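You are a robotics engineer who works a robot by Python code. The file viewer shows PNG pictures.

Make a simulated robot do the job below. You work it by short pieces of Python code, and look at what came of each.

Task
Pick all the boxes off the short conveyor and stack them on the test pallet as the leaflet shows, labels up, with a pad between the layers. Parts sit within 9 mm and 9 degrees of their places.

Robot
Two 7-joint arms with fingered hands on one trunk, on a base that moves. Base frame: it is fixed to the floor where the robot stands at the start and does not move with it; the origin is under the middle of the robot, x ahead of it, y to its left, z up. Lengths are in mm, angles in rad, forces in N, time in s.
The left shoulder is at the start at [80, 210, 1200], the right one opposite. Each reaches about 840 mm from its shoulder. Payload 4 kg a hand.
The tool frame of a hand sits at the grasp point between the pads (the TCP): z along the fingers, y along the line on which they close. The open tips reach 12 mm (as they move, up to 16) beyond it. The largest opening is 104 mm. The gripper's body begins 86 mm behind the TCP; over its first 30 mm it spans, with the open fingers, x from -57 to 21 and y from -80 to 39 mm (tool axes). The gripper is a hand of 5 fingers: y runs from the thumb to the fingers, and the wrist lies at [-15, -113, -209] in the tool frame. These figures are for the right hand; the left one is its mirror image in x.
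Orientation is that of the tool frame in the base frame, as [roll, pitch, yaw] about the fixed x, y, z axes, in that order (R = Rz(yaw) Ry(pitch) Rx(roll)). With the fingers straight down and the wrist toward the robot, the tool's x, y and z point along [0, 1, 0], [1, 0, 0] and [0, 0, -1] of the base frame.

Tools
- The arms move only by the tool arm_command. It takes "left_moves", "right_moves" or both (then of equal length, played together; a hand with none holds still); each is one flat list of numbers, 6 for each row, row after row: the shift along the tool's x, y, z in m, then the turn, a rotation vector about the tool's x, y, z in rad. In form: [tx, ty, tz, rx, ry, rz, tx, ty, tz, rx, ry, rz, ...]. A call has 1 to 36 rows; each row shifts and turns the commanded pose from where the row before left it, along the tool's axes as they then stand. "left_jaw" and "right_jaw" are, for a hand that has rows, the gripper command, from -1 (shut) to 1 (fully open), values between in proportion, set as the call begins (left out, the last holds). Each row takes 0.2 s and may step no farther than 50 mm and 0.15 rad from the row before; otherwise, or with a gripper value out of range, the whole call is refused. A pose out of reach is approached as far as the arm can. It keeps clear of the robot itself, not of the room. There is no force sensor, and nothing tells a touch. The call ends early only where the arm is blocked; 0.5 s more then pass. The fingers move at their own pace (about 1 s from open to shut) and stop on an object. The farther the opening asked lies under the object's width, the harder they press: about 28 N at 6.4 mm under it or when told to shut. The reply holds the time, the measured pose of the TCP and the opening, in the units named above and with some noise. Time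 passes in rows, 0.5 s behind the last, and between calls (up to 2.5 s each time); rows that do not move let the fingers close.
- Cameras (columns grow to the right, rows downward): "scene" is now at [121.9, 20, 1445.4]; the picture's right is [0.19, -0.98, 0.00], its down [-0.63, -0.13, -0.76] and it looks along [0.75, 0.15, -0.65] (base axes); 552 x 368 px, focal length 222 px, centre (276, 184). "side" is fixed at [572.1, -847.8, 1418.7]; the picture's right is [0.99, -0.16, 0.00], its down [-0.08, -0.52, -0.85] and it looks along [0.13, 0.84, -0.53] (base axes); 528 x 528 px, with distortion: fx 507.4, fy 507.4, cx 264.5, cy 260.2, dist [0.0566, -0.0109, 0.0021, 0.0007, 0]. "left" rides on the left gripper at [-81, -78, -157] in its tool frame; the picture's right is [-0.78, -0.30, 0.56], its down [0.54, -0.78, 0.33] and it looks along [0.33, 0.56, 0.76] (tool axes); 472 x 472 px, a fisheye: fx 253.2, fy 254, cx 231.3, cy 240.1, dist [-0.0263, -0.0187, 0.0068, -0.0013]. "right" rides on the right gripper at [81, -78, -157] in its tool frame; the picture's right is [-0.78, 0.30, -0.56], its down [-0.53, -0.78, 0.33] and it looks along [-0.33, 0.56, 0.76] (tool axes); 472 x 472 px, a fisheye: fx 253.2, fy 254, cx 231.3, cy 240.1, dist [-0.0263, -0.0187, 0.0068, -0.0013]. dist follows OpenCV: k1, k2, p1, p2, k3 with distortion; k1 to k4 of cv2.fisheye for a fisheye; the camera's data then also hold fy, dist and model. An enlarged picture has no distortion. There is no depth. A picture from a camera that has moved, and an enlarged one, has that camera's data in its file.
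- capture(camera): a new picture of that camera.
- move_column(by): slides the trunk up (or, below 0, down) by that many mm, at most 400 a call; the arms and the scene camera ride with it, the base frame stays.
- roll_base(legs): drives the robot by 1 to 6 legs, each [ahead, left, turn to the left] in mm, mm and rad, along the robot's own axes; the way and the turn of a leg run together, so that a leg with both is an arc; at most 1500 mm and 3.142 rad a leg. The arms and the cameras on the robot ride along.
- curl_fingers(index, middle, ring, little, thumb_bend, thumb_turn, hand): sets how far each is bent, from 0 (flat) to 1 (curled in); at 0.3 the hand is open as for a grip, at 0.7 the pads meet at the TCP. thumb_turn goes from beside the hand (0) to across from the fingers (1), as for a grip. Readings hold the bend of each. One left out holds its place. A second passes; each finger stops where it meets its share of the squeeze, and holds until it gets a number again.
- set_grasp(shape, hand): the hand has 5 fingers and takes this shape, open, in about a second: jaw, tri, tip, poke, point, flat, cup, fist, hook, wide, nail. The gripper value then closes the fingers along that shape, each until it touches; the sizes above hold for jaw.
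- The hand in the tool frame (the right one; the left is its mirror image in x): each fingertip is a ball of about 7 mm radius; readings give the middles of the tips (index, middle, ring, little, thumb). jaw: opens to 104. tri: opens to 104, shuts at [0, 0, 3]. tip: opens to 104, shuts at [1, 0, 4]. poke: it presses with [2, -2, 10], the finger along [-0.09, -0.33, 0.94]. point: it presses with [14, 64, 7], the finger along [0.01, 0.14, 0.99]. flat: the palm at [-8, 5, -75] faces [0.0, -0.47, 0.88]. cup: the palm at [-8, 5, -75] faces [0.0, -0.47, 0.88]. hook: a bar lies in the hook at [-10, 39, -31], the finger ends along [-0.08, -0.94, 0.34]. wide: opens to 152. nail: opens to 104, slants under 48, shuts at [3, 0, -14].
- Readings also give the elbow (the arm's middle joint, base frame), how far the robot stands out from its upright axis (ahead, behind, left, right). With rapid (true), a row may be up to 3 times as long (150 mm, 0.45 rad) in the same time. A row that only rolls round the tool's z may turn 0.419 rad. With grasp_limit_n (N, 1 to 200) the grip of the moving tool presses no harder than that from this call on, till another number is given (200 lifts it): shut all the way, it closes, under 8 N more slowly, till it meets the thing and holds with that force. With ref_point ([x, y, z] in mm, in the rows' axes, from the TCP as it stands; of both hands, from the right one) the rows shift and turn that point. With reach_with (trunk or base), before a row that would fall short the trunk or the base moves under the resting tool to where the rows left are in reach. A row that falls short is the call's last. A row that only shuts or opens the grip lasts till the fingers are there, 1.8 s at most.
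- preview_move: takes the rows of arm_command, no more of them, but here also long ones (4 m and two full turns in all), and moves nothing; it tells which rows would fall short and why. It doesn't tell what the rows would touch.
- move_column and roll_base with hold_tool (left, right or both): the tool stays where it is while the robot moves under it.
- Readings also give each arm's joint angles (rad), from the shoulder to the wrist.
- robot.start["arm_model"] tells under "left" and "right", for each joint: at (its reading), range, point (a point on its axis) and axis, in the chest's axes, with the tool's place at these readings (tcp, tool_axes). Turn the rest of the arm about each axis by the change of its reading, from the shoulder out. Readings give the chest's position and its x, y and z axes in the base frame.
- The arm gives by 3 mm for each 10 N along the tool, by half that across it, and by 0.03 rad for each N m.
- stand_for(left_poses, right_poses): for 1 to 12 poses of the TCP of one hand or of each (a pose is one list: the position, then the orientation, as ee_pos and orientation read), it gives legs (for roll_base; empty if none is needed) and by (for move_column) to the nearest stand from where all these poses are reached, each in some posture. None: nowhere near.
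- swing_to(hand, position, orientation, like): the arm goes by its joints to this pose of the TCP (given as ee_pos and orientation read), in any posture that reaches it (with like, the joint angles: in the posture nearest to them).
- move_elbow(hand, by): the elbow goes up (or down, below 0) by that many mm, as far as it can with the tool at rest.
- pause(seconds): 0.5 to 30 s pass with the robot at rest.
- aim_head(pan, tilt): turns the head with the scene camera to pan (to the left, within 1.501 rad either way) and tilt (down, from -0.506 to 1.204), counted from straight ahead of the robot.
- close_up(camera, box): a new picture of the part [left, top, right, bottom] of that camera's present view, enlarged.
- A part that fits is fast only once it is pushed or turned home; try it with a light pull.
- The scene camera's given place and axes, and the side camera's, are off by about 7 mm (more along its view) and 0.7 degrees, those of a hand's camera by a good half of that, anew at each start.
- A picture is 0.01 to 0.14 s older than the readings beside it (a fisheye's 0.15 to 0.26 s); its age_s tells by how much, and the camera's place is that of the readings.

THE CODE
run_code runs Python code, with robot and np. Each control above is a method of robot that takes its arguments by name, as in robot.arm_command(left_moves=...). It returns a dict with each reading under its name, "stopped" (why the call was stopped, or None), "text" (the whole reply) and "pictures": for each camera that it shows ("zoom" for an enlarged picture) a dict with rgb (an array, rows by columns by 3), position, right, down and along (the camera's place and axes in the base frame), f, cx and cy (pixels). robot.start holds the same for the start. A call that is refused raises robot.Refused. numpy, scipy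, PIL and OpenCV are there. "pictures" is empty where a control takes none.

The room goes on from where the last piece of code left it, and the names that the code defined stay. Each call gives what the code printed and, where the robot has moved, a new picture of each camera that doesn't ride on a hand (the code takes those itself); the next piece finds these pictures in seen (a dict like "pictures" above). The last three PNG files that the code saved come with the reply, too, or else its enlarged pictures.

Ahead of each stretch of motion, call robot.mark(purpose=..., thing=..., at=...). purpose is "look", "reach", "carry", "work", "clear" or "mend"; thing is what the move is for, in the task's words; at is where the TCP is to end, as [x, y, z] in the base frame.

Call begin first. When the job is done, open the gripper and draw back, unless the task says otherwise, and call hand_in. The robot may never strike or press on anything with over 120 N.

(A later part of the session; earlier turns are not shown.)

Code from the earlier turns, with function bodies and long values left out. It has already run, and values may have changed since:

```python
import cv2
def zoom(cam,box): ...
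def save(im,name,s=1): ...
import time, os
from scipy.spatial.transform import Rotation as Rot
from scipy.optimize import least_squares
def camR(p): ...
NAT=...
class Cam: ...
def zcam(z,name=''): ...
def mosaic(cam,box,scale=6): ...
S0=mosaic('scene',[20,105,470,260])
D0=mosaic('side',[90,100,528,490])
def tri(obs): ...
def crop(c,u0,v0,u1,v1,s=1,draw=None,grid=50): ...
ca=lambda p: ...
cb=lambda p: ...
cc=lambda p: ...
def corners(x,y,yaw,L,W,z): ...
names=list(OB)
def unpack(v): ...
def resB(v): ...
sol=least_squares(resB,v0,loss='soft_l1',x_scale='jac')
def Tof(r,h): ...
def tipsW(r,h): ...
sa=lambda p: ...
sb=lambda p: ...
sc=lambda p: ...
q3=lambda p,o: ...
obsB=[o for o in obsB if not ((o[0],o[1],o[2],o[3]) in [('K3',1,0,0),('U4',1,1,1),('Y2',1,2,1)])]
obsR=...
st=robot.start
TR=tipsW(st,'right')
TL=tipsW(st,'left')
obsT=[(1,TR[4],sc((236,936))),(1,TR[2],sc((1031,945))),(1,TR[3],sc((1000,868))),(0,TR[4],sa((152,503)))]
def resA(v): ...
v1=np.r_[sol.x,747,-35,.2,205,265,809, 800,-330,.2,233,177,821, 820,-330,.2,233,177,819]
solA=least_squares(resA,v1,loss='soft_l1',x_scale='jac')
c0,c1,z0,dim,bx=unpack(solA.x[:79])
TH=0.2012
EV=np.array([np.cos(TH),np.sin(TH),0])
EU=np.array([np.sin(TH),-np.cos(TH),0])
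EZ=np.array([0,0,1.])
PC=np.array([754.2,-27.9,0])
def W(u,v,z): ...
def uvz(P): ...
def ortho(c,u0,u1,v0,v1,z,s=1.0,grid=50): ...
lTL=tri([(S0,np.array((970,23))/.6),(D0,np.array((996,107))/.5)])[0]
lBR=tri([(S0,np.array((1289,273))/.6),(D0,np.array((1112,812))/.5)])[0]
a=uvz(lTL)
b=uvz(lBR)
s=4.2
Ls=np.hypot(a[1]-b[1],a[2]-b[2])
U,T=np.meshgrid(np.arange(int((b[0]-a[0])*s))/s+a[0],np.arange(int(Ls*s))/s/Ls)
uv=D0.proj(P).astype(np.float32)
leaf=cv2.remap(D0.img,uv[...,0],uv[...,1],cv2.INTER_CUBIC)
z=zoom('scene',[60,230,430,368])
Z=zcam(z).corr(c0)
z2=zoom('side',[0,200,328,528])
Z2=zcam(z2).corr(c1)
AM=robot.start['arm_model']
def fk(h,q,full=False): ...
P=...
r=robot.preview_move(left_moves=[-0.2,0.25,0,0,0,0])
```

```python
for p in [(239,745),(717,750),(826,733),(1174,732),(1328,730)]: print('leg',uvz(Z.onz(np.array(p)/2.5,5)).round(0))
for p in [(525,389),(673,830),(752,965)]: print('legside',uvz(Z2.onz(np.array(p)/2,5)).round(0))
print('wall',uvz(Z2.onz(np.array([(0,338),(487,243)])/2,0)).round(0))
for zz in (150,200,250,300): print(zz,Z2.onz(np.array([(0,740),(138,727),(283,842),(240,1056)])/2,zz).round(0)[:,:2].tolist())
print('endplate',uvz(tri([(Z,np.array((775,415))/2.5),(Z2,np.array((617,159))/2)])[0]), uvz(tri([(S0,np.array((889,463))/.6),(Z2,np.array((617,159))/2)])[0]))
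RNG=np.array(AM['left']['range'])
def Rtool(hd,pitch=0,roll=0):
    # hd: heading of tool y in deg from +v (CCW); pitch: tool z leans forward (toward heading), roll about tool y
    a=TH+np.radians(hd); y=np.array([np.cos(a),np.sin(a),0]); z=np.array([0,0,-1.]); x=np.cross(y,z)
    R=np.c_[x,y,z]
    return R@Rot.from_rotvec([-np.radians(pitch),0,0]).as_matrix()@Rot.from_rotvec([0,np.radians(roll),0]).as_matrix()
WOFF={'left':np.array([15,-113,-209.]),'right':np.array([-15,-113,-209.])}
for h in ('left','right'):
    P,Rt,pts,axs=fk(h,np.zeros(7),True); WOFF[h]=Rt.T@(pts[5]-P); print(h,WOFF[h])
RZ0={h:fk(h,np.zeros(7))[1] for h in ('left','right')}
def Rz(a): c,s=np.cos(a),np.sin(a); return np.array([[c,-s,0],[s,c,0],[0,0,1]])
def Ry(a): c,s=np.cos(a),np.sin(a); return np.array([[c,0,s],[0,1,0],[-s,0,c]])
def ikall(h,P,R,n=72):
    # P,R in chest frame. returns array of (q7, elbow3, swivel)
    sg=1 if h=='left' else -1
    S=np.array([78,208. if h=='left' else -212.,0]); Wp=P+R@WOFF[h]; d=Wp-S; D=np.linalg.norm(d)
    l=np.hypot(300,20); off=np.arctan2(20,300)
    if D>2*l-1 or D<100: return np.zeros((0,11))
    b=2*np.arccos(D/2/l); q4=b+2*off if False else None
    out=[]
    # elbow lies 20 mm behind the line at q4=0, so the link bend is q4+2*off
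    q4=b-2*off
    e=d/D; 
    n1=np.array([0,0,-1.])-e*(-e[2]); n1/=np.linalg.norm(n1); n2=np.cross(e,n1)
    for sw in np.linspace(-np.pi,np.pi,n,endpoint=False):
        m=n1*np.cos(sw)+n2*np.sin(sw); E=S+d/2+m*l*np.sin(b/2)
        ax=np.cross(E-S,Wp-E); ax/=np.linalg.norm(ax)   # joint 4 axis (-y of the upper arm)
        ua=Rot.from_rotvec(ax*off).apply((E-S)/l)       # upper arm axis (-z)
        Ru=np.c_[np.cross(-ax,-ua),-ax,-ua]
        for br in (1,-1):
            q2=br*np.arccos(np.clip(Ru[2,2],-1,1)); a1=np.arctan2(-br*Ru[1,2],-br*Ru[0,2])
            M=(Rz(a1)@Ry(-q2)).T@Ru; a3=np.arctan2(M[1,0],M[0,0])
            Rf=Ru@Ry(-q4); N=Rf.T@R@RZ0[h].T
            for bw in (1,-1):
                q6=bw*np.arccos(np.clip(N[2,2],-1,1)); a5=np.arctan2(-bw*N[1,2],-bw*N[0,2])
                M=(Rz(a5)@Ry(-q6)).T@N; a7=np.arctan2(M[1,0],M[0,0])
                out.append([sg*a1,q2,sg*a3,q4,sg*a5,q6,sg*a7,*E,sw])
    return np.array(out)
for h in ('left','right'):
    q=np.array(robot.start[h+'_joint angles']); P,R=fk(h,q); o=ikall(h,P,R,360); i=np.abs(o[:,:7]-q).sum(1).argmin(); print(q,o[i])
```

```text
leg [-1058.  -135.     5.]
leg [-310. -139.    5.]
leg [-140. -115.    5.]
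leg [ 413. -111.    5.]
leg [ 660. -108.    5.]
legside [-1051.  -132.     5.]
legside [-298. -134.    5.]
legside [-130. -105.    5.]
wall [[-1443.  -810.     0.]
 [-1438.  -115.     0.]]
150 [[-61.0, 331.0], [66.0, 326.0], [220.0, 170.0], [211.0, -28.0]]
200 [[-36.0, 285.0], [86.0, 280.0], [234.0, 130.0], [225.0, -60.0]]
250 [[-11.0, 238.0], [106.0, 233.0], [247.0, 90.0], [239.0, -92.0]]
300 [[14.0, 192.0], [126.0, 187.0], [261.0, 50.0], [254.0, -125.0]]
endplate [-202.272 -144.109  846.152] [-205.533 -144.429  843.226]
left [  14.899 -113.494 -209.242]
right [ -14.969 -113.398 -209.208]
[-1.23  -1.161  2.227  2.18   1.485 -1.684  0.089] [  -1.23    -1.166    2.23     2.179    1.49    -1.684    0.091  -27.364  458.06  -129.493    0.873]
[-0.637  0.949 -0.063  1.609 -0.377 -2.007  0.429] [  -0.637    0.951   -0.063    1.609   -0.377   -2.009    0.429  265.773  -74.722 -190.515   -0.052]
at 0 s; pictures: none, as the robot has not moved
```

```python
BOX={k:np.r_[uvz(np.r_[bx[k][:2],0])[:2],np.degrees(bx[k][2]-TH)] for k in names}
def ikv(h,P,R,sw):
    sg=1 if h=='left' else -1
    S=np.array([78,208. if h=='left' else -212.,0]); Wp=P+R@WOFF[h]; d=Wp-S; D=np.linalg.norm(d)
    l=np.hypot(300,20); off=np.arctan2(20,300)
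    if D>2*l-3 or D<100: return None
    b=2*np.arccos(D/2/l); q4=b-2*off; e=d/D
    n1=np.array([0,0,-1.])+e*e[2]; n1/=np.linalg.norm(n1); n2=np.cross(e,n1)*sg
    m=np.outer(np.cos(sw),n1)+np.outer(np.sin(sw),n2); E=S+d/2+m*l*np.sin(b/2)
    ax=np.cross(E-S,Wp-E); ax/=np.linalg.norm(ax,axis=1,keepdims=True); u=(E-S)/l
    ua=u*np.cos(off)+np.cross(ax,u)*np.sin(off)
    Ru=np.stack([np.cross(ax,ua),-ax,-ua],-1)
    def zyz(N,br):
        t=br*np.arccos(np.clip(N[:,2,2],-1,1)); return np.arctan2(-br*N[:,1,2],-br*N[:,0,2]),t,np.arctan2(-br*N[:,2,1],br*N[:,2,0])
    a1,q2,a3=zyz(Ru,1)
    N=np.transpose(Ru@Ry(-q4),(0,2,1))@(R@RZ0[h].T)
    a5,q6,a7=zyz(N,-1)
    return np.c_[sg*a1,q2,sg*a3,np.full(len(sw),q4),sg*a5,q6,sg*a7,E,sw]
def chest(stand):
    u,v,ps,z=stand; return W(u,v,z),Rz(TH+np.radians(ps))
SW=np.radians(np.arange(-30,121,7.5))
def marg(h,stand,P,R,sw=SW,ret=False):
    c,Rc=chest(stand); o=ikv(h,Rc.T@(P-c),Rc.T@R,sw)
    if o is None: return (-1,None) if ret else -1
    m=np.minimum(o[:,:7]-RNG[:,0],RNG[:,1]-o[:,:7]); m[:,3]=np.minimum(m[:,3],o[:,3]-0.1)
    m=m.min(1); ey=o[:,8]*(1 if h=='left' else -1)
    m=np.where((ey<190)&(o[:,7]<220),np.minimum(m,-0.01),m)
    i=m.argmax(); return (m[i],o[i]) if ret else m[i]
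q=np.array(robot.start['right_joint angles']); P,R=fk('right',q); print(ikv('right',P,R,np.array([0.052])),q)
Z1,Z2_,Z3=831.5+43.5,831.5+43.5+3+34.5,831.5+43.5+6+69
PL=[(-87,29,Z1,-90),(-10,29,Z1,-90),(58,58,Z1,0),(-58,-78,Z1,0),(48,-29,Z1,-90),(106,-29,Z1,-90),(29,58,Z2_,0),(-29,-78,Z2_,0),(-87,0,Z3,-90),(-29,58,Z3,0),(87,-58,Z3,0),(106,29,Z3,-90)]
def evalstand(st,verbose=False):
    pm=[min(marg('left',st,W(u,v,z+dz),Rtool(hd)) for dz in (-7,55)) for u,v,z,hd in PL]
    if min(pm)<0.05 and not verbose: return None
    res={}
    for k,(u,v,a) in BOX.items():
        hs=[a+90,a-90]
        best=(-2,None)
        for hd in hs:
            hd=(hd+180)%360-180
            m=min(marg('left',st,W(u,v,z),Rtool(hd)) for z in (830,900))
            if m>best[0]: best=(round(m,2),round(hd))
        res[k]=best
    return np.round(pm,2),res
print({k:b.round(0).tolist() for k,b in BOX.items()})
for k in ('Y1','Y2','Y3','Y4'): BOX[k][2]+=90   # yaw of the label's long axis
out=[]
t=time.time()
for ps in (0,-15,-30,-45,-60):
  for v in (-470,-440,-410):
    for u in range(-420,-120,30):
      for z in (1150,1200,1250,1300):
        st=(u,v,ps,z)
        if np.hypot(u+304,v+137)<305: continue
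        e=evalstand(st)
        if e: out.append((sum(m>0.05 for m,_ in e[1].values()),min(e[0]),st,[k for k,(m,_) in e[1].items() if m<=0.05]))
out.sort(key=lambda o:(-o[0],-o[1])); print(time.time()-t)
for o in out[:30]: print(o)
```

```text
[[  -0.637    0.951   -0.063    1.609   -0.378   -2.009    0.429  265.722  -74.658 -190.52     0.052]] [-0.637  0.949 -0.063  1.609 -0.377 -2.007  0.429]
{'K1': [-501.0, -27.0, 13.0], 'K2': [-485.0, 134.0, 5.0], 'K3': [-608.0, 208.0, 90.0], 'K4': [-371.0, 275.0, -35.0], 'K5': [-765.0, 11.0, 23.0], 'K6': [-890.0, -8.0, 6.0], 'W1': [-314.0, 44.0, 5.0], 'W2': [-621.0, 36.0, -2.0], 'W3': [-633.0, 317.0, 95.0], 'W4': [-953.0, 143.0, 97.0], 'U1': [-716.0, 156.0, -6.0], 'U2': [-806.0, 216.0, -4.0], 'U3': [-1039.0, 260.0, 109.0], 'U4': [-978.0, 15.0, -8.0], 'Y1': [-406.0, 12.0, -3.0], 'Y2': [-486.0, 271.0, -23.0], 'Y3': [-873.0, 326.0, 18.0], 'Y4': [-1075.0, 24.0, 39.0]}
11.607734680175781
(np.int64(16), np.float64(0.13), (-420, -440, -45, 1150), ['U3', 'Y4'])
(np.int64(15), np.float64(0.36), (-390, -440, -45, 1200), ['U3', 'Y3', 'Y4'])
(np.int64(15), np.float64(0.29), (-390, -440, -45, 1150), ['K1', 'U3', 'Y4'])
(np.int64(15), np.float64(0.28), (-390, -440, -45, 1250), ['U3', 'Y3', 'Y4'])
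(np.int64(15), np.float64(0.17), (-360, -440, -30, 1150), ['K1', 'U3', 'Y3'])
(np.int64(14), np.float64(0.47), (-330, -470, -45, 1300), ['W4', 'U3', 'Y3', 'Y4'])
(np.int64(14), np.float64(0.39), (-360, -440, -45, 1300), ['W4', 'U3', 'Y3', 'Y4'])
(np.int64(14), np.float64(0.36), (-240, -440, -15, 1200), ['W4', 'U3', 'Y3', 'Y4'])
(np.int64(14), np.float64(0.36), (-270, -470, -30, 1200), ['W4', 'U3', 'Y3', 'Y4'])
(np.int64(14), np.float64(0.35), (-360, -440, -45, 1200), ['K1', 'U3', 'Y3', 'Y4'])
(np.int64(14), np.float64(0.34), (-240, -440, -30, 1200), ['W4', 'U3', 'Y3', 'Y4'])
(np.int64(14), np.float64(0.34), (-300, -470, -45, 1200), ['W4', 'U3', 'Y3', 'Y4'])
(np.int64(14), np.float64(0.31), (-390, -470, -45, 1150), ['K1', 'U3', 'Y3', 'Y4'])
(np.int64(14), np.float64(0.31), (-390, -470, -45, 1200), ['K1', 'U3', 'Y3', 'Y4'])
(np.int64(14), np.float64(0.3), (-330, -470, -30, 1150), ['K1', 'U3', 'Y3', 'Y4'])
(np.int64(14), np.float64(0.28), (-240, -440, -15, 1150), ['W4', 'U3', 'Y3', 'Y4'])
(np.int64(14), np.float64(0.28), (-360, -470, -45, 1150), ['K1', 'U3', 'Y3', 'Y4'])
(np.int64(14), np.float64(0.28), (-360, -440, -45, 1150), ['K1', 'U3', 'Y3', 'Y4'])
(np.int64(14), np.float64(0.26), (-270, -470, -30, 1150), ['W4', 'U3', 'Y3', 'Y4'])
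(np.int64(14), np.float64(0.25), (-240, -470, -30, 1150), ['W4', 'U3', 'Y3', 'Y4'])
(np.int64(14), np.float64(0.25), (-300, -470, -45, 1150), ['W4', 'U3', 'Y3', 'Y4'])
(np.int64(14), np.float64(0.24), (-240, -440, -30, 1150), ['W4', 'U3', 'Y3', 'Y4'])
(np.int64(14), np.float64(0.23), (-210, -440, -30, 1150), ['W4', 'U3', 'Y3', 'Y4'])
(np.int64(14), np.float64(0.23), (-270, -470, -45, 1150), ['W4', 'U3', 'Y3', 'Y4'])
(np.int64(14), np.float64(0.07), (-330, -470, -30, 1250), ['W4', 'U3', 'Y3', 'Y4'])
(np.int64(13), np.float64(0.46), (-360, -470, -45, 1250), ['K1', 'W4', 'U3', 'Y3', 'Y4'])
(np.int64(13), np.float64(0.45), (-270, -470, -30, 1250), ['W4', 'U2', 'U3', 'Y3', 'Y4'])
(np.int64(13), np.float64(0.44), (-330, -470, -45, 1250), ['K1', 'W4', 'U3', 'Y3', 'Y4'])
(np.int64(13), np.float64(0.44), (-300, -470, -45, 1250), ['K1', 'W4', 'U3', 'Y3', 'Y4'])
(np.int64(13), np.float64(0.44), (-420, -470, -60, 1250), ['K1', 'W4', 'U3', 'Y3', 'Y4'])
at 0 s; pictures: none, as the robot has not moved
```

```python
def ikv2(h,P,R,sw):
    o=ikv(h,P,R,sw)
    if o is None: return None
    p=o.copy(); p[:,5]*=-1; p[:,4]=(p[:,4]+2*np.pi)%(2*np.pi)-np.pi; p[:,6]=(p[:,6]+2*np.pi)%(2*np.pi)-np.pi
    return np.vstack([o,p])
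def marg(h,stand,P,R,sw=SW,ret=False,both=False):
    c,Rc=chest(stand); o=(ikv2 if both else ikv)(h,Rc.T@(P-c),Rc.T@R,sw)
    if o is None: return (-1,None) if ret else -1
    m=np.minimum(o[:,:7]-RNG[:,0],RNG[:,1]-o[:,:7]); m[:,3]=np.minimum(m[:,3],o[:,3]-0.1)
    m=m.min(1); ey=o[:,8]*(1 if h=='left' else -1)
    m=np.where((ey<190)&(o[:,7]<220),np.minimum(m,-0.01),m)
    i=m.argmax(); return (m[i],o[i]) if ret else m[i]
need=['K1','K2','K3','K4','K5','K6','W1','W2','U1','U4','Y1','Y2']
out=[]
for ps in (5,0,-5,-10,-15,-20,-25,-30):
  for v in (-500,-485,-470):
    for u in range(-300,-60,20):
        if np.hypot(u+304,v+137)<345 or np.hypot(u+135,v+110)<345: continue
        for z in (1150,1200,1250):
            st=(u,v,ps,z); e=evalstand(st)
            if not e: continue
            m=min(e[1][k][0] for k in need)
            if m<0.02: continue
            pm=[max(min(marg('right',(u,v,ps,zz),W(301,-120,826),Rtool(h0,55),both=True),marg('right',(u,v,ps,zz),W(125,0,880),Rtool(h0+90,55),both=True)) for zz in (1100,1150,1200)) for h0 in (0,-15,-30)]
            out.append((min(m,min(e[0])),st,np.round(pm,2),[k for k,(m,_) in e[1].items() if m<=0.05]))
out.sort(key=lambda o:-o[0]-min(o[2][1],0.3))
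for o in out[:25]: print(o)
```

```text
(np.float64(0.29), (-240, -485, -15, 1150), array([-1.  ,  0.1 ,  0.22]), ['W3', 'W4', 'U2', 'U3', 'Y3', 'Y4'])
(np.float64(0.19), (-220, -485, -15, 1150), array([-1.  ,  0.19,  0.19]), ['W3', 'W4', 'U2', 'U3', 'Y3', 'Y4'])
(np.float64(0.17), (-220, -485, -20, 1150), array([-1.  ,  0.09,  0.27]), ['W3', 'W4', 'U2', 'U3', 'Y3', 'Y4'])
(np.float64(0.12), (-240, -485, -15, 1200), array([-1.  ,  0.1 ,  0.22]), ['W3', 'W4', 'U2', 'U3', 'Y3', 'Y4'])
(np.float64(0.04), (-200, -470, -15, 1150), array([-1.  ,  0.14,  0.14]), ['W3', 'W4', 'U2', 'U3', 'U4', 'Y3', 'Y4'])
(np.float64(0.08), (-220, -485, -10, 1150), array([-1.  ,  0.1 ,  0.12]), ['W3', 'W4', 'U2', 'U3', 'Y3', 'Y4'])
(np.float64(0.03), (-200, -470, -10, 1150), array([-0.07,  0.04,  0.07]), ['W3', 'W4', 'U2', 'U3', 'U4', 'Y3', 'Y4'])
(np.float64(0.25), (-260, -500, -20, 1150), array([-1.  , -1.  ,  0.36]), ['W3', 'W4', 'U2', 'U3', 'Y3', 'Y4'])
(np.float64(0.24), (-260, -485, -20, 1200), array([-1.  , -1.  ,  0.31]), ['W3', 'W4', 'U2', 'U3', 'Y3', 'Y4'])
(np.float64(0.22), (-240, -500, -20, 1150), array([-1.  , -1.  ,  0.33]), ['W3', 'W4', 'U2', 'U3', 'Y3', 'Y4'])
(np.float64(0.22), (-260, -485, -20, 1150), array([-1.  , -1.  ,  0.31]), ['W4', 'U2', 'U3', 'Y3', 'Y4'])
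(np.float64(0.21), (-240, -485, -20, 1200), array([-1.  , -1.  ,  0.31]), ['W3', 'W4', 'U2', 'U3', 'Y3', 'Y4'])
(np.float64(0.2), (-280, -485, -20, 1200), array([-1.  , -1.  ,  0.33]), ['W3', 'W4', 'U2', 'U3', 'Y3', 'Y4'])
(np.float64(0.2), (-240, -485, -20, 1150), array([-1.  , -1.  ,  0.31]), ['W3', 'W4', 'U2', 'U3', 'Y3', 'Y4'])
(np.float64(0.19), (-240, -500, -25, 1150), array([-1.  , -1.  ,  0.34]), ['W3', 'W4', 'U2', 'U3', 'Y3', 'Y4'])
(np.float64(0.18), (-280, -485, -20, 1150), array([-1.  , -1.  ,  0.33]), ['W4', 'U2', 'U3', 'Y3', 'Y4'])
(np.float64(0.18), (-240, -500, -30, 1150), array([-1.  , -1.  ,  0.12]), ['W3', 'W4', 'U2', 'U3', 'Y3', 'Y4'])
(np.float64(0.17), (-280, -500, -25, 1200), array([-1, -1, -1]), ['W3', 'W4', 'U2', 'U3', 'Y3', 'Y4'])
(np.float64(0.17), (-240, -485, -25, 1200), array([-1. , -1. ,  0.4]), ['W3', 'W4', 'U2', 'U3', 'Y3', 'Y4'])
(np.float64(0.17), (-240, -485, -30, 1150), array([-1.  , -1.  ,  0.29]), ['W4', 'U2', 'U3', 'Y3', 'Y4'])
(np.float64(0.16), (-300, -485, -25, 1150), array([-1, -1, -1]), ['W4', 'U3', 'Y3', 'Y4'])
(np.float64(0.16), (-300, -485, -25, 1200), array([-1, -1, -1]), ['W4', 'U3', 'Y3', 'Y4'])
(np.float64(0.16), (-280, -485, -25, 1250), array([-1.  , -1.  ,  0.13]), ['W3', 'W4', 'U2', 'U3', 'Y3', 'Y4'])
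(np.float64(0.16), (-240, -485, -25, 1150), array([-1. , -1. ,  0.4]), ['W4', 'U2', 'U3', 'Y3', 'Y4'])
(np.float64(0.16), (-260, -500, -30, 1200), array([-1, -1, -1]), ['W3', 'W4', 'U2', 'U3', 'Y3', 'Y4'])
at 0 s; pictures: none, as the robot has not moved
```

```python
def swr(h,st,P,R,both=False):
    sw=np.radians(np.arange(-40,141,10)); s=''
    for x in sw:
        m=marg(h,st,P,R,np.array([x]),both=both); s+='#' if m>0.25 else '+' if m>0.05 else '.'
    return s
for M in [(-250,-487,-18,1200),(-250,-487,-12,1200)]:
  print(M,'   -40  0   40  80  120')
  for k in need:
    u,v,a=BOX[k]
    for hd in (a-90,a+90):
        hd=(hd+180)%360-180
        s=[swr('left',M,W(u,v,z),Rtool(hd)) for z in (828,900,980)]
        if s[0].strip('.'): print(k,'%5d'%hd,*s)
  for u,v,z,hd in PL: print('%4d %4d %4d'%(u,v,hd),*[swr('left',M,W(u,v,z+dz),Rtool(hd)) for dz in (-7,55)])
```

```text
(-250, -487, -18, 1200)    -40  0   40  80  120
K1   -76 ......+#+++++++##+. .......+++++++++#+. ........+#+++++++..
K1   103 .............++++.. +.............+++++ +..............+++.
K2   -84 +++++###########+.. ....++++########+.. ......+++#######+..
K2    95 ###++++++++++####++ #+++........+++###+ ++............++##+
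K3     0 #################++ ##################+ ##################+
K4    55 +++++++++++++++++++ ##################+ ##################+
K5   -67 +++++++#########++. .....+++++######+.. ........++++####+..
K5   112 ######++++#######++ ###++++++++++#####+ ##++........+++##++
K6    96 ###########+++###++ ##########++++++##+ ##########++++++##+
W1   -85 ++.++############+. ....+++##########+. ......++#########+.
W1    94 ++...........++++++ +.............+++++ ...............++++
W2   -92 .......+++#######+. .........++######+. ..........++####++.
W2    87 ######++++++#####++ ###+++.....++#####+ ##+..........++#++.
U1    84 #################++ ##################+ #######++#########+
U4    81 ##################+ ##################+ ##################+
Y1    -2 ....#.++++######++. ....#############++ ++...++++#######+..
Y1   177 ............++###++ .............+++##+ ...............++++
Y2   -22 ##################. ##################+ ##################+
 -87   29  -90 #################+. +++##############+.
 -10   29  -90 #################+. #################+.
  58   58    0 ##################+ ##################+
 -58  -78    0 ......+++++#######+ ..........+++####++
  48  -29  -90 .#################. ##################+
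 106  -29  -90 ##################. ##################+
  29   58    0 .#################+ ##################+
 -29  -78    0 ......++++++######+ ...........++####++
 -87    0  -90 +++++#############. ...+++##########++.
 -29   58    0 ..################+ .####+++++#######++
  87  -58    0 ....##############+ ...##++++++#######+
 106   29  -90 #################+. #################+.
(-250, -487, -12, 1200)    -40  0   40  80  120
K1   -76 .....++##########+. .......+#########+. ........+#######+..
K1   103 .............++++++ +.............+++++ +..............+++.
K2   -84 +++#############+.. .++++++#########+.. ......+++#######+..
K2    95 ####+++++++++####++ ##+++.......+++###+ +++...........++##+
K3     0 #################++ ##################+ ##################+
K5   -67 ++++++##########+.. .....+++++######+.. ........++++####+..
K5   112 ######+++++######++ ###+++++.++++#####+ ##++........+++##++
K6    96 #################++ ##################+ ##################+
W1   -85 ++++#############.. ....++###########+. ......++#########+.
W1    94 ++..........+++++++ +.............+++++ ...............++++
W2   -92 ......+++########+. ........+++######+. ..........++####+..
W2    87 ##.##+++++++#####++ ###+++.....++#####+ ##+..........++#++.
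U1    84 #################++ ##################+ ##################+
U4    81 ##################+ ##################+ ##################+
Y1    -2 ....#############+. ....#############++ ++..+++++#######+..
Y1   177 ............+++##++ .............+++##+ ...............++++
Y2   -22 #################+. ##################+ ##################+
 -87   29  -90 #################+. #################+.
 -10   29  -90 #################+. #################+.
  58   58    0 +++++++++++++++++++ ##################+
 -58  -78    0 ......++++########+ ......++++++######+
  48  -29  -90 .#################. ##################.
 106  -29  -90 #################+. #################+.
  29   58    0 .#################+ ##################+
 -29  -78    0 ......+++++#######+ .....+....+++####++
 -87    0  -90 ++++#############+. ++++++###########+.
 -29   58    0 ..################+ .################++
  87  -58    0 ....##############+ ....##############+
 106   29  -90 ................... ++++++++++++++++++.
at 0 s; pictures: none, as the robot has not moved
```

```python
rs=[robot.capture(camera='scene') for _ in range(5)]
print(rs[0].keys()); 
for r in rs: print(r.get('left_ee_pos'),r.get('left_orientation'),r.get('robot x, y, heading'),r['pictures']['scene']['position'])
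print(rs[0]['text'])
print(robot.stand_for(left_poses=[list(W(-501,-27,830))+list(Rot.from_matrix(Rtool(-77)).as_euler('xyz'))]))
```

```text
dict_keys(['stopped', 'text', 'taken', 'pictures'])
None None None [ 121.9   20.  1445.4]
None None None [ 121.9   20.  1445.4]
None None None [ 121.9   20.  1445.4]
None None None [ 121.9   20.  1445.4]
None None None [ 121.9   20.  1445.4]
taken
{'stopped': None, 'text': 'legs: [[150.0, 150.0, 0.0]]\nby: 0.0', 'legs': [[150.0, 150.0, 0.0]], 'by': 0.0, 'pictures': {}}
at 0 s; pictures: scene, side
```

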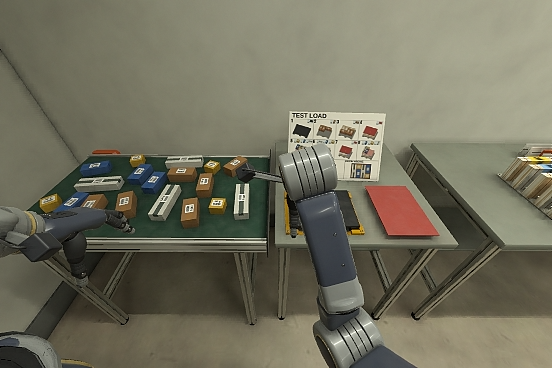

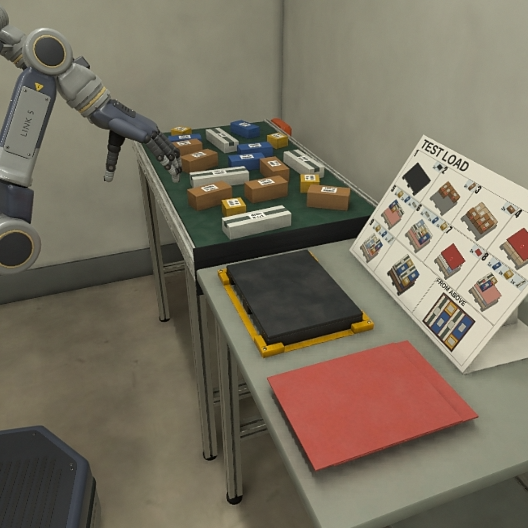

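```python
S=dict(robot.start); LOG=[]
def upd(r):
    global S
    for k,v in r.items():
        if k not in('pictures',): S[k]=v
    LOG.append({k:v for k,v in r.items() if k!='pictures'})
    if r.get('stopped'): print('STOPPED',r['stopped'])
    for k in r:
        if 'short' in k: print(k,r[k])
    return r
def six(P,R):
    # (u,v,z,heading,pitch,roll)
    M=Rtool(0).T@R
    e=Rot.from_matrix(M).as_euler('ZXY',degrees=True)
    return np.r_[uvz(P),-e[0],-e[1],e[2]]
def unsix(s): return W(*s[:3]),Rtool(*s[3:6])
def cur(h): return six(*Tof(S,h))
def show(h='left'):
    print(h,'t=%.1f'%S['clock'],cur(h).round(1),'w',S[h+'_grip_width'],'q',S[h+'_joint angles'],'elbow',uvz(S[h+'_elbow']).round(0))
def standnow():
    x,y,a=S['robot x, y, heading']; p=uvz([x,y,0]); return np.array([p[0],p[1],np.degrees(a-TH),S['chest position'][2]])
def legto(u,v,ps):
    x,y,a=S['robot x, y, heading']; d=W(u,v,0)[:2]-[x,y]; da=TH+np.radians(ps)-a
    d=Rz(-a)[:2,:2]@d
    if abs(da)>1e-3:
        A=np.array([[np.sin(da),-(1-np.cos(da))],[1-np.cos(da),np.sin(da)]])/da; d=np.linalg.solve(A,d)
    return [float(d[0]),float(d[1]),float(da)]
def mark(purpose,thing,s): robot.mark(purpose=purpose,thing=thing,at=[round(float(x),1) for x in W(*s[:3])])
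print(six(*unsix([10,20,30,-77,20,5])))
M=(-245,-487,-16,1200)
Pw,Rw=unsix([-501,-27,950,-77,0,0])
c,Rc=chest(M); Pl=Rc.T@(Pw-c); Rl=Rc.T@Rw
o=ikv('left',Pl,Rl,np.radians([40,50,60,70,80])); print(o)
x,y,a=S['robot x, y, heading']; Pn=Rz(a)@Pl+[x,y,1200]; Rn=Rz(a)@Rl; print(Pn,uvz(Pn),legto(*M[:3]))
mark('reach','brown box',[-501,-27,950])
upd(robot.set_grasp(shape='tri',hand='left')); print(S['left_fingertips'],S['left_bend'])
r=upd(robot.swing_to(hand='left',position=Pn.tolist(),orientation=Rot.from_matrix(Rn).as_euler('xyz').tolist(),like=o[2,:7].tolist())); show()
r=upd(robot.roll_base(legs=[legto(*M[:3])])); print(r['text']); show(); print(standnow())
```

```text
[ 10.  20.  30. -77.  20.   5.]
[[   1.492    0.878   -0.98     1.673    1.468   -1.833   -1.055   79.064  432.354 -200.16     0.698]
 [   1.57     0.991   -1.143    1.673    1.587   -1.703   -1.049   59.89   454.478 -171.233    0.873]
 [   1.622    1.113   -1.286    1.673    1.703   -1.574   -1.059   45.09   473.235 -137.723    1.047]
 [   1.653    1.239   -1.415    1.673    1.822   -1.447   -1.084   35.112  488.055 -100.647    1.222]
 [   1.666    1.368   -1.536    1.673    1.946   -1.324   -1.124   30.26   498.489  -61.132    1.396]]
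[372.217 374.376 950.   ] [-470.499 -293.884  950.   ] [222.9234657960921, 122.15254808721082, -0.07805268031909274]
[[-8.9, 58.1, 3.5], [8.8, 58.4, 4.5], [24.9, -7.1, -51.4], [36.4, -8.2, -55.8], [-0.4, -58.9, 1.9]] [0.31, 0.3, 0.93, 0.92, 0.3, 0.97]
left t=8.7 [-470.9 -294.   949.6  -72.3    0.2   -0.2] w 101.7 q [1.627, 1.087, -1.26, 1.689, 1.686, -1.597, -1.047] elbow [-631. -594. 1054.]
clock: 11.2
left_ee_pos: [626.1, 455.1, 949.7]
left_orientation: [3.138, 0.004, 0.427]
left_grip_width: 101.7
left_shape: tri
left_bend: [0.31, 0.3, 0.95, 0.96, 0.3, 0.97]
left_fingertips: [[-8.9, 58.1, 3.5], [8.8, 58.4, 4.5], [25.2, -8.4, -55.6], [36.7, -7.9, -61.6], [0.5, -60.3, 2.6]]
left_joint angles: [1.627, 1.087, -1.26, 1.689, 1.686, -1.597, -1.047]
left_elbow: [305.8, 577.1, 1055.0]
right_ee_pos: [716.6, 119.3, 1059.7]
right_orientation: [-3.14, 0.002, 1.488]
right_grip_width: 103.7
right_shape: jaw
right_bend: [0.3, 0.3, 0.3, 0.3, 0.3, 0.97]
right_fingertips: [[6.8, 58.4, 2.5], [-11.0, 59.0, 4.2], [-27.9, 58.4, -0.2], [-43.0, 57.5, -18.5], [-0.1, -59.3, 1.0]]
right_joint angles: [-0.637, 0.953, -0.063, 1.611, -0.379, -2.011, 0.428]
right_elbow: [483.8, 17.1, 1012.0]
trunk travel left (down, up): [-574.0, 266.0]
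robot x, y, heading: [227.7, 111.1, -0.084]
stands out: [566.0, 270.0, 540.0, 298.0]
chest position: [226.9, 114.2, 1199.2]
chest axes: [[0.9967, -0.0814, -0.0019], [0.0814, 0.9967, -0.0018], [0.0021, 0.0016, 1.0]]
head pan, tilt: [0.194, 0.702]
left t=11.2 [-498.9  -29.   949.7  -77.1    0.2   -0.2] w 101.7 q [1.627, 1.087, -1.26, 1.689, 1.686, -1.597, -1.047] elbow [-682. -318. 1055.]
[-241.415 -488.101  -16.341 1199.2  ]
at 11 s; pictures: scene, side
```

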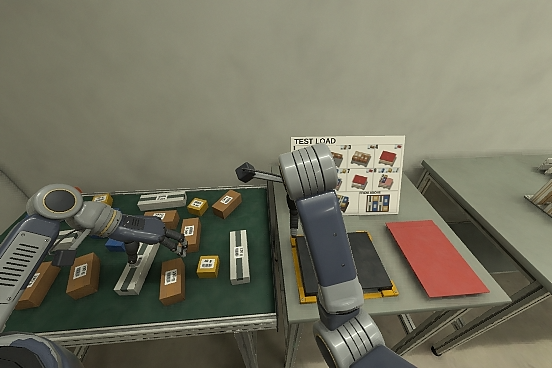

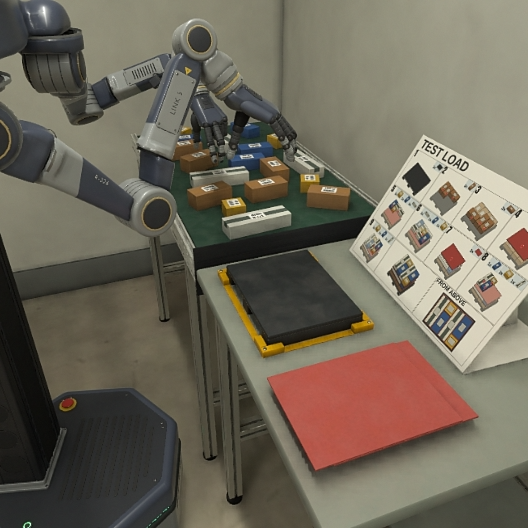

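```python
CORR={'scene':np.array(c0),'side':np.array(c1),'left':np.zeros(6),'right':np.zeros(6)}
DIM={'K':[111.2,53.2,43.5],'W':[169.4,53.1,34.6],'U':[111.2,53.1,34.6],'Y':[53.2,53.1,34.6]}
ZB=800.6
BASECAM={}
def natproj(cam,P):
    p=robot.capture(camera=cam)['pictures'][cam]; R=camR(p); q=(np.asarray(P,float)-p['position'])@R
    if p.get('model')=='fisheye':
        r=np.hypot(q[...,0],q[...,1]); th=np.arctan2(r,q[...,2]); k=p['dist']; td=th*(1+k[0]*th**2+k[1]*th**4+k[2]*th**6+k[3]*th**8)
        return np.stack([p['cx']+p['f']*td*q[...,0]/r,p['cy']+p['fy']*td*q[...,1]/r],-1)
    x=q[...,:2]/q[...,2:]; 
    if 'dist' in p: r2=(x**2).sum(-1,keepdims=True); x=x*(1+p['dist'][0]*r2+p['dist'][1]*r2**2)
    return x*p['f']+[p['cx'],p['cy']]
def look(cam,s,rad):
    # enlarged picture round the point s=(u,v,z), radius rad in mm
    P=W(*s[:3]); pts=P+rad*np.array([[0,0,0],[1,0,0],[-1,0,0],[0,1,0],[0,-1,0],[0,0,1],[0,0,-1]]); uv=natproj(cam,pts)
    Wd,Hd=NAT[cam][:2]; h=np.abs(uv-uv[0]).max(); hy=max(h,Hd/12); hx=hy*Wd/Hd
    x=np.clip(uv[0,0],hx,Wd-hx); y=np.clip(uv[0,1],hy,Hd-hy)
    z=zoom(cam,[max(x-hx,0),max(y-hy,0),min(x+hx,Wd),min(y+hy,Hd)]); return zcam(z,cam).corr(CORR[cam])
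def cub(u,v,a,zb,d):
    P=W(u,v,0); return np.vstack([corners(P[0],P[1],TH+np.radians(a),d[0],d[1],zb+d[2]),corners(P[0],P[1],TH+np.radians(a),d[0],d[1],zb)])
EDG=[(0,1),(1,2),(2,3),(3,0),(4,5),(5,6),(6,7),(7,4),(0,4),(1,5),(2,6),(3,7)]
FAC=[(0,1,2,3),(4,5,6,7),(0,1,5,4),(1,2,6,5),(2,3,7,6),(3,0,4,7)]
def visedges(C,cam):
    c=C.mean(0); vis=[f for f in FAC if (C[list(f)].mean(0)-c)@(cam.pos-C[list(f)].mean(0))>0]
    return [e for e in EDG if any(e[0] in f and e[1] in f for f in vis)]
def over(cam,cubs=(),balls=(),s=2,col=(0,255,255)):
    dr=[(C[a],C[b],col) for C in cubs for a,b in visedges(C,cam)]
    im=crop(cam,0,0,9999,9999,s,dr,grid=0)
    for P in balls:
        uv=(cam.proj(P)+.5)*s-.5; r=7*cam.f/((P-cam.pos)@cam.R[:,2])*s
        if np.abs(uv).max()<1e4: cv2.circle(im,tuple((uv*16).astype(int).tolist()),int(r*16),(255,0,255),1,cv2.LINE_AA,4)
    return im
def side_by(ims):
    H=max(i.shape[0] for i in ims); return np.hstack([np.pad(i,((0,H-i.shape[0]),(0,0),(0,0))) for i in ims])
POSE={k:np.r_[BOX[k],ZB] for k in names}
def bc(k): return cub(*POSE[k],DIM[k[0]])
TL=tipsW(S,'left'); TR=tipsW(S,'right')
A1=look('scene',[-490,-10,880],120); B1=look('side',[-490,-10,900],120); C1=look('left',[-501,-27,870],110)
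save(over(A1,[bc(k) for k in names],TL,2.5),'a.png'); save(over(B1,[bc(k) for k in names],list(TL)+list(TR)),'b.png'); save(over(C1,[bc(k) for k in ['K1','Y1','W1','W2']],TL),'c.png')
```

```text
at 11 s; pictures: a.png, b.png, c.png
```

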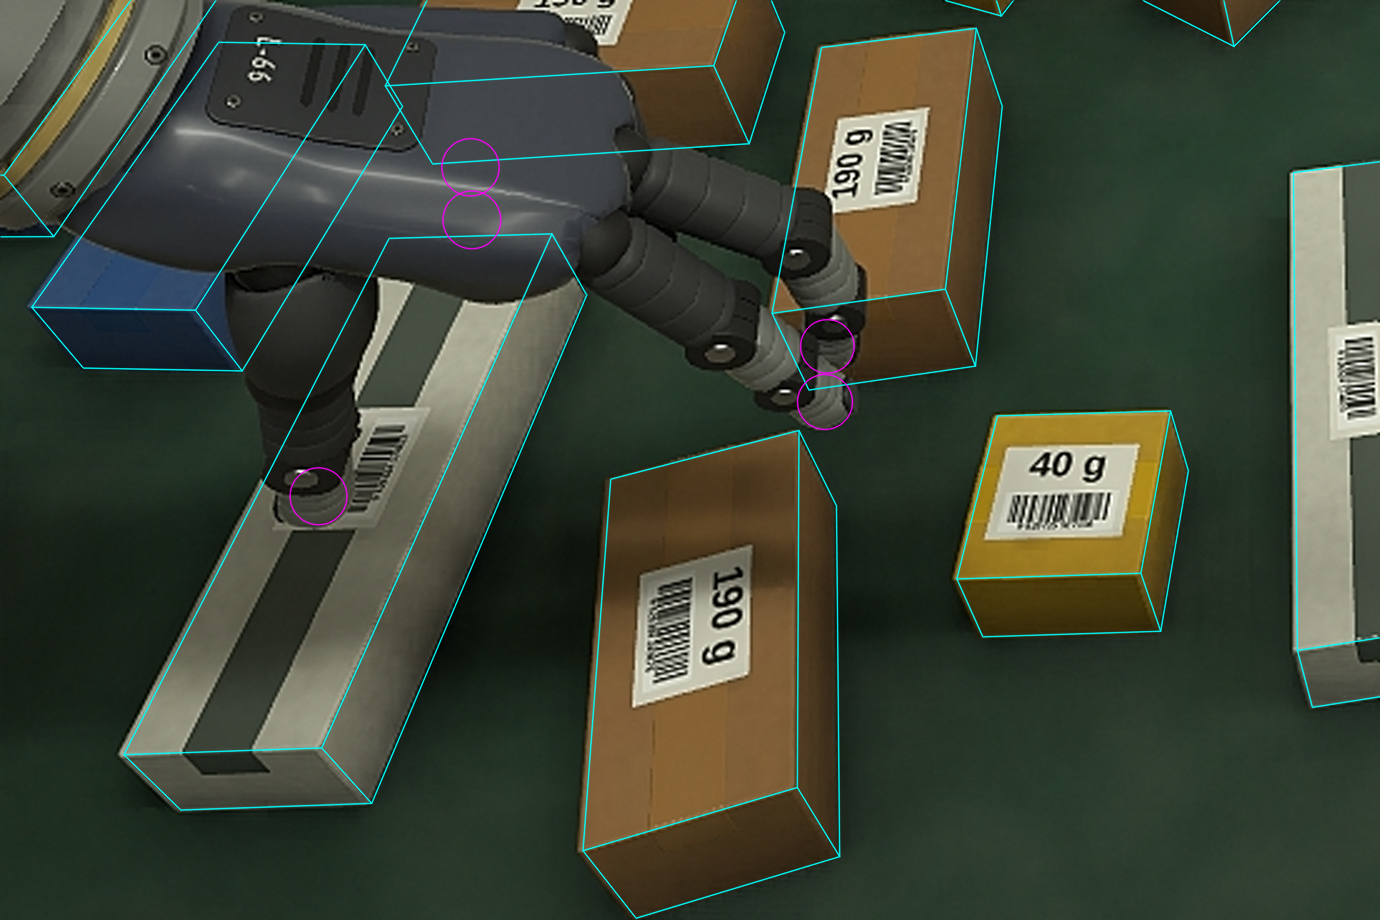

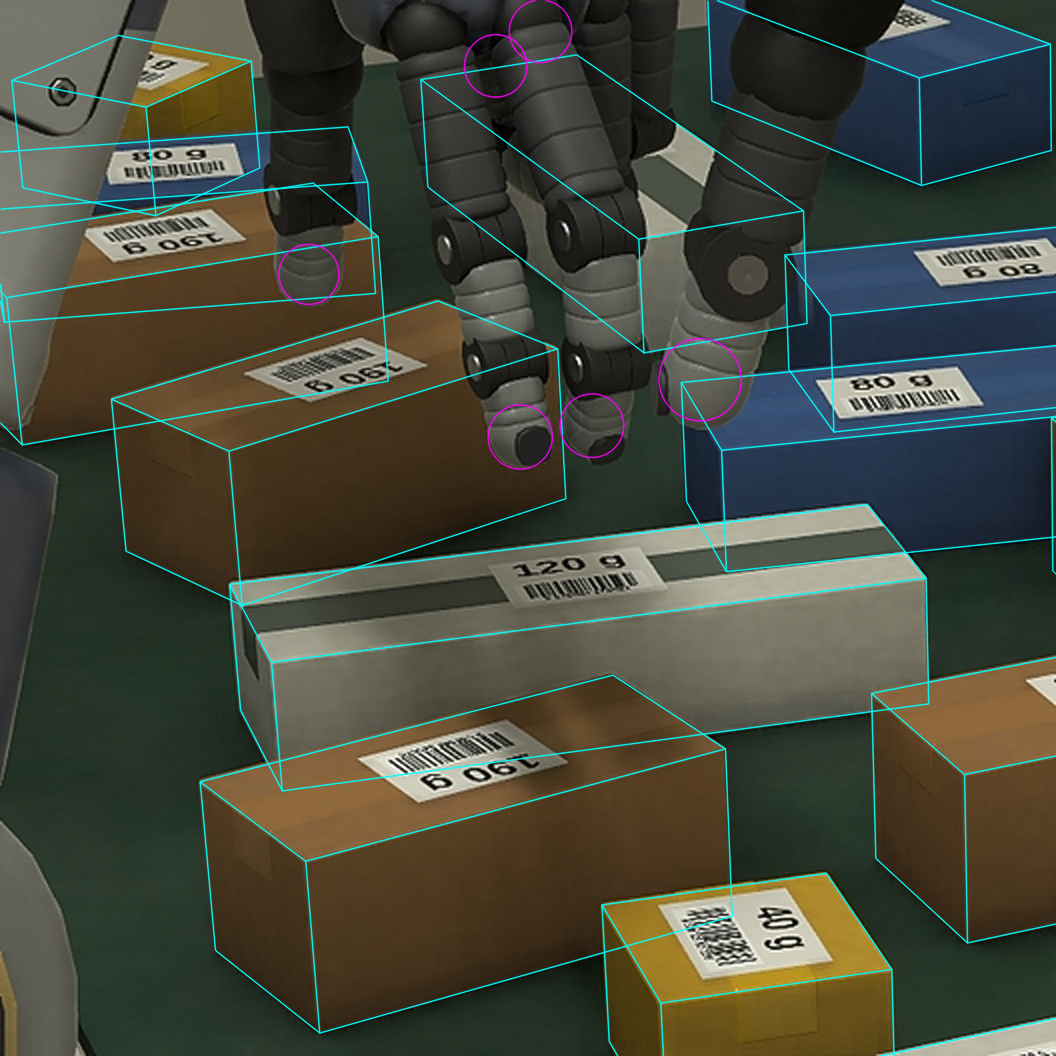

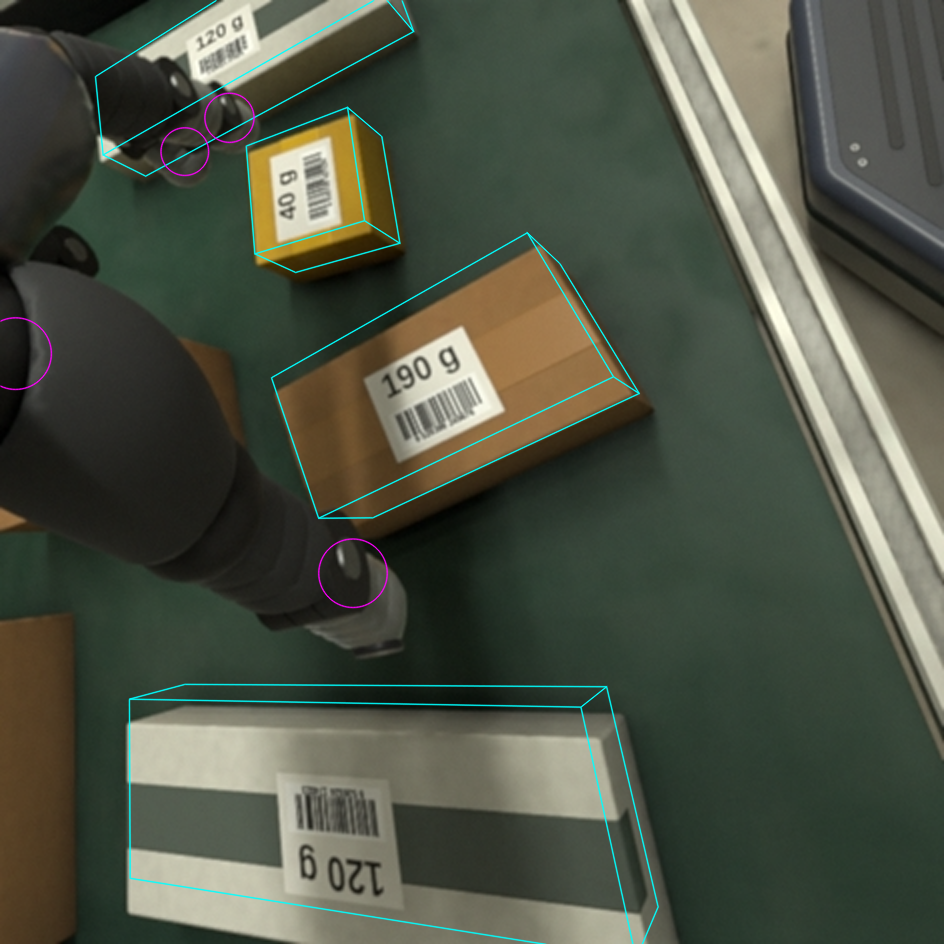

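```python
from scipy.ndimage import map_coordinates, gaussian_filter
def prep(cam):
    if not hasattr(cam,'lab'):
        g=np.sqrt(cam.img.astype(np.float32)/255)*255
        cam.lab=[gaussian_filter(g[...,i],0.8) for i in range(3)]
def edgepts(cam,C,rng,edges=None,n=14,thr=2.0):
    prep(cam); out=[]; H,Wd=cam.img.shape[:2]
    for a,b in (edges or visedges(C,cam)):
        A,B=cam.proj(C[a]),cam.proj(C[b]); L=np.linalg.norm(B-A)
        if L<8: continue
        t=(B-A)/L; nn=np.array([-t[1],t[0]]); m=int(np.clip(L/7,3,40))
        for s in np.linspace(.08,.92,m):
            p=cam.proj(C[a]+(C[b]-C[a])*s)
            if not(rng+3<p[0]<Wd-rng-3 and rng+3<p[1]<H-rng-3): continue
            o=np.arange(-rng-1,rng+1.01,.5); q=p+o[:,None,None]*nn+np.arange(-3,4,1.5)[None,:,None]*t
            v=np.stack([map_coordinates(c,[q[...,1],q[...,0]],order=1).mean(1) for c in cam.lab],-1)
            g=np.linalg.norm(v[2:]-v[:-2],axis=1); oo=o[1:-1]
            pk=np.where((g[1:-1]>=g[:-2])&(g[1:-1]>g[2:])&(g[1:-1]>thr))[0]+1
            if not len(pk): continue
            i=pk[np.argmax(np.minimum(g[pk],12)*np.exp(-(oo[pk]/rng)**2*1.2))]
            d=oo[i]+0.5*0.5*(g[i-1]-g[i+1])/(g[i-1]-2*g[i]+g[i+1]-1e-9)
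            out.append((a,b,p+nn*d))
    return out
def edgeres(cam,C,pts):
    if not pts: return np.zeros(0)
    uv=cam.proj(C); a=np.array([p[0] for p in pts]); b=np.array([p[1] for p in pts]); p=np.array([p[2] for p in pts])
    t=uv[b]-uv[a]; t/=np.linalg.norm(t,axis=1,keepdims=True); d=p-uv[a]
    return d[:,1]*t[:,0]-d[:,0]*t[:,1]
def cub6(x,d):
    # x: u,v,yaw,z bottom, tilt about length, tilt about width (deg)
    C=cub(x[0],x[1],x[2],x[3],d); c=C.mean(0)
    if len(x)>4:
        a=TH+np.radians(x[2]); rv=np.radians(x[4])*np.array([np.cos(a),np.sin(a),0])+np.radians(x[5])*np.array([-np.sin(a),np.cos(a),0])
        C=c+Rot.from_rotvec(rv).apply(C-c)
    return C
def fitbox(cams,x0,d,sig=(6,6,5,.3,.1,.1),rngs=(9,6,4,2.5,2),top=False):
    x0=np.r_[x0,np.zeros(6-len(x0))]; x=x0.copy(); sig=np.array(sig,float)
    for rg in rngs:
        C=cub6(x,d); E=[edgepts(c,C,rg,edges=EDG[:4] if top else None) for c in cams]
        f=lambda y:np.r_[np.concatenate([edgeres(c,cub6(y,d),e) for c,e in zip(cams,E)]),(y-x0)/sig*2]
        x=least_squares(f,x,loss='cauchy',f_scale=max(rg/5,.5)).x
    r=[edgeres(c,cub6(x,d),e) for c,e in zip(cams,E)]
    return x,[(int((np.abs(q)<.8).sum()),len(q)) for q in r]
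def fitcam(cam,cubs,c0,sig=(5,5,5,.01,.01,.01),rngs=(14,10,6,4,2.5,2)):
    c0=np.array(c0,float); x=c0.copy(); sig=np.array(sig)
    for rg in rngs:
        cam.corr(x); E=[edgepts(cam,C,rg) for C in cubs]
        def f(y):
            cam.corr(y); return np.r_[np.concatenate([edgeres(cam,C,e) for C,e in zip(cubs,E)]),(y-c0)/sig]
        x=least_squares(f,x,loss='cauchy',f_scale=max(rg/5,.5),x_scale=sig).x
    r=f(x)[:-6]; return x,(int((np.abs(r)<.8).sum()),len(r))
for k in ('K1','Y1'): print(k,POSE[k],fitbox([A1,B1],POSE[k],DIM[k[0]],sig=(6,6,5,5,3,3)))
x,n=fitcam(C1,[bc(k) for k in ['K1','Y1','W1','W2']],[0,-5,0,0,0,0]); print(x,n); CORR['left']=x
save(over(C1,[bc(k) for k in ['K1','Y1','W1','W2']],TL),'c.png')
def dense(wps,blend):
    wps=[np.array(w,float) for w in wps]; pts=[wps[0]]
    ln=lambda a,b:max(np.linalg.norm((b-a)[:3]),np.linalg.norm((b-a)[3:])*5.8,1e-6)
    for i in range(1,len(wps)-1):
        a,b,c=wps[i-1:i+2]; r=blend[i-1] if np.ndim(blend) else blend
        r1,r2=(r if np.ndim(r) else (r,r))
        p=b+(a-b)*min(r1/ln(a,b),.5 if i>1 else .95); q=b+(c-b)*min(r2/ln(b,c),.5 if i<len(wps)-2 else .95)
        pts+=list(np.linspace(pts[-1],p,40)[1:])+[(1-t)**2*p+2*t*(1-t)*b+t*t*q for t in np.linspace(0,1,30)[1:]]
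    pts+=list(np.linspace(pts[-1],wps[-1],40)[1:]); return np.array(pts)
def sample(D,vmax=46,wmax=7.8,v0=14,v1=8,n=None):
    d=np.diff(D,axis=0); c=np.maximum(np.linalg.norm(d[:,:3],axis=1)/vmax,np.linalg.norm(d[:,3:],axis=1)/wmax)+1e-9
    s=np.r_[0,np.cumsum(c)]; T=s[-1]
    g=np.linspace(0,T,400); a0=v0/vmax; a1=v1/vmax
    sp=np.minimum(1,np.minimum(np.sqrt(a0**2*.3+2*a0*g),np.sqrt(a1**2*.3+2*a1*(T-g))))
    tt=np.r_[0,np.cumsum(np.diff(g)/((sp[1:]+sp[:-1])/2))]; N=max(n or 0,int(np.ceil(tt[-1])),1)
    ss=np.interp(np.linspace(0,tt[-1],N+1),tt,g)
    return np.stack([np.interp(ss,s,D[:,i]) for i in range(6)],-1)
def torows(X):
    rows=[]
    for a,b in zip(X[:-1],X[1:]):
        Pa,Ra=unsix(a); Pb,Rb=unsix(b); rows+=list(Ra.T@(Pb-Pa)/1000)+list(Rot.from_matrix(Ra.T@Rb).as_rotvec())
    return [float(x) for x in rows]
def plan(h,wps,blend=40,start=None,**k):
    s=cur(h) if start is None else np.array(start,float); wps=[np.r_[w,np.zeros(6-len(w))].astype(float) for w in wps]
    s[3]+=360*np.round((wps[0][3]-s[3])/360)
    return sample(dense([s]+wps,blend),**k)
def pv(**k):
    r=robot.preview_move(**k); bad=[(a,b) for a,b in r.items() if 'short' in a]; 
    if bad: print('PREVIEW',bad)
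    return not bad
u,v,a=BOX['K1']
XL=plan('left',[[u,v,880,a-90],[u,v,838,a-90]],blend=20,n=12)
st=standnow(); c,Rc=chest(st); pk=uvz(c+Rc@[330,-330,0]); print(pk,cur('right'))
XR=plan('right',[[pk[0],pk[1],1040,-16]],n=len(XL)-1); print(len(XL),len(XR))
print(robot.preview_move(right_moves=torows(XR))['text']); print(robot.preview_move(left_moves=torows(XL))['text'])
```

```text
K1 [-500.947  -26.834   13.223  800.6  ] (array([-501.924,  -27.007,   12.815,  800.432,    0.861,   -0.173]), [(75, 105), (136, 148)])
Y1 [-406.26    11.789   87.444  800.6  ] (array([-407.167,   11.686,   87.331,  800.374,   -0.335,   -0.836]), [(59, 65), (56, 65)])
[-6.356 -1.692  8.291  0.004  0.015 -0.006] (245, 345)
[ 168.101 -264.276 1199.2  ] [-151.745   -7.424 1059.7    -16.272   -0.091   -0.115]
13 14
every row is in reach
right fingertips at the last pose, as now bent (base frame): [[587.0, -246.0, 1038.0], [587.0, -263.0, 1037.0], [586.0, -280.0, 1041.0], [582.0, -295.0, 1060.0], [470.0, -243.0, 1039.0]]
every row is in reach
left fingertips at the last pose, as now bent (base frame): [[644.0, 401.0, 835.0], [661.0, 407.0, 834.0], [647.0, 475.0, 894.0], [658.0, 480.0, 900.0], [603.0, 511.0, 836.0]]
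at 11 s; pictures: scene, side, c.png
```

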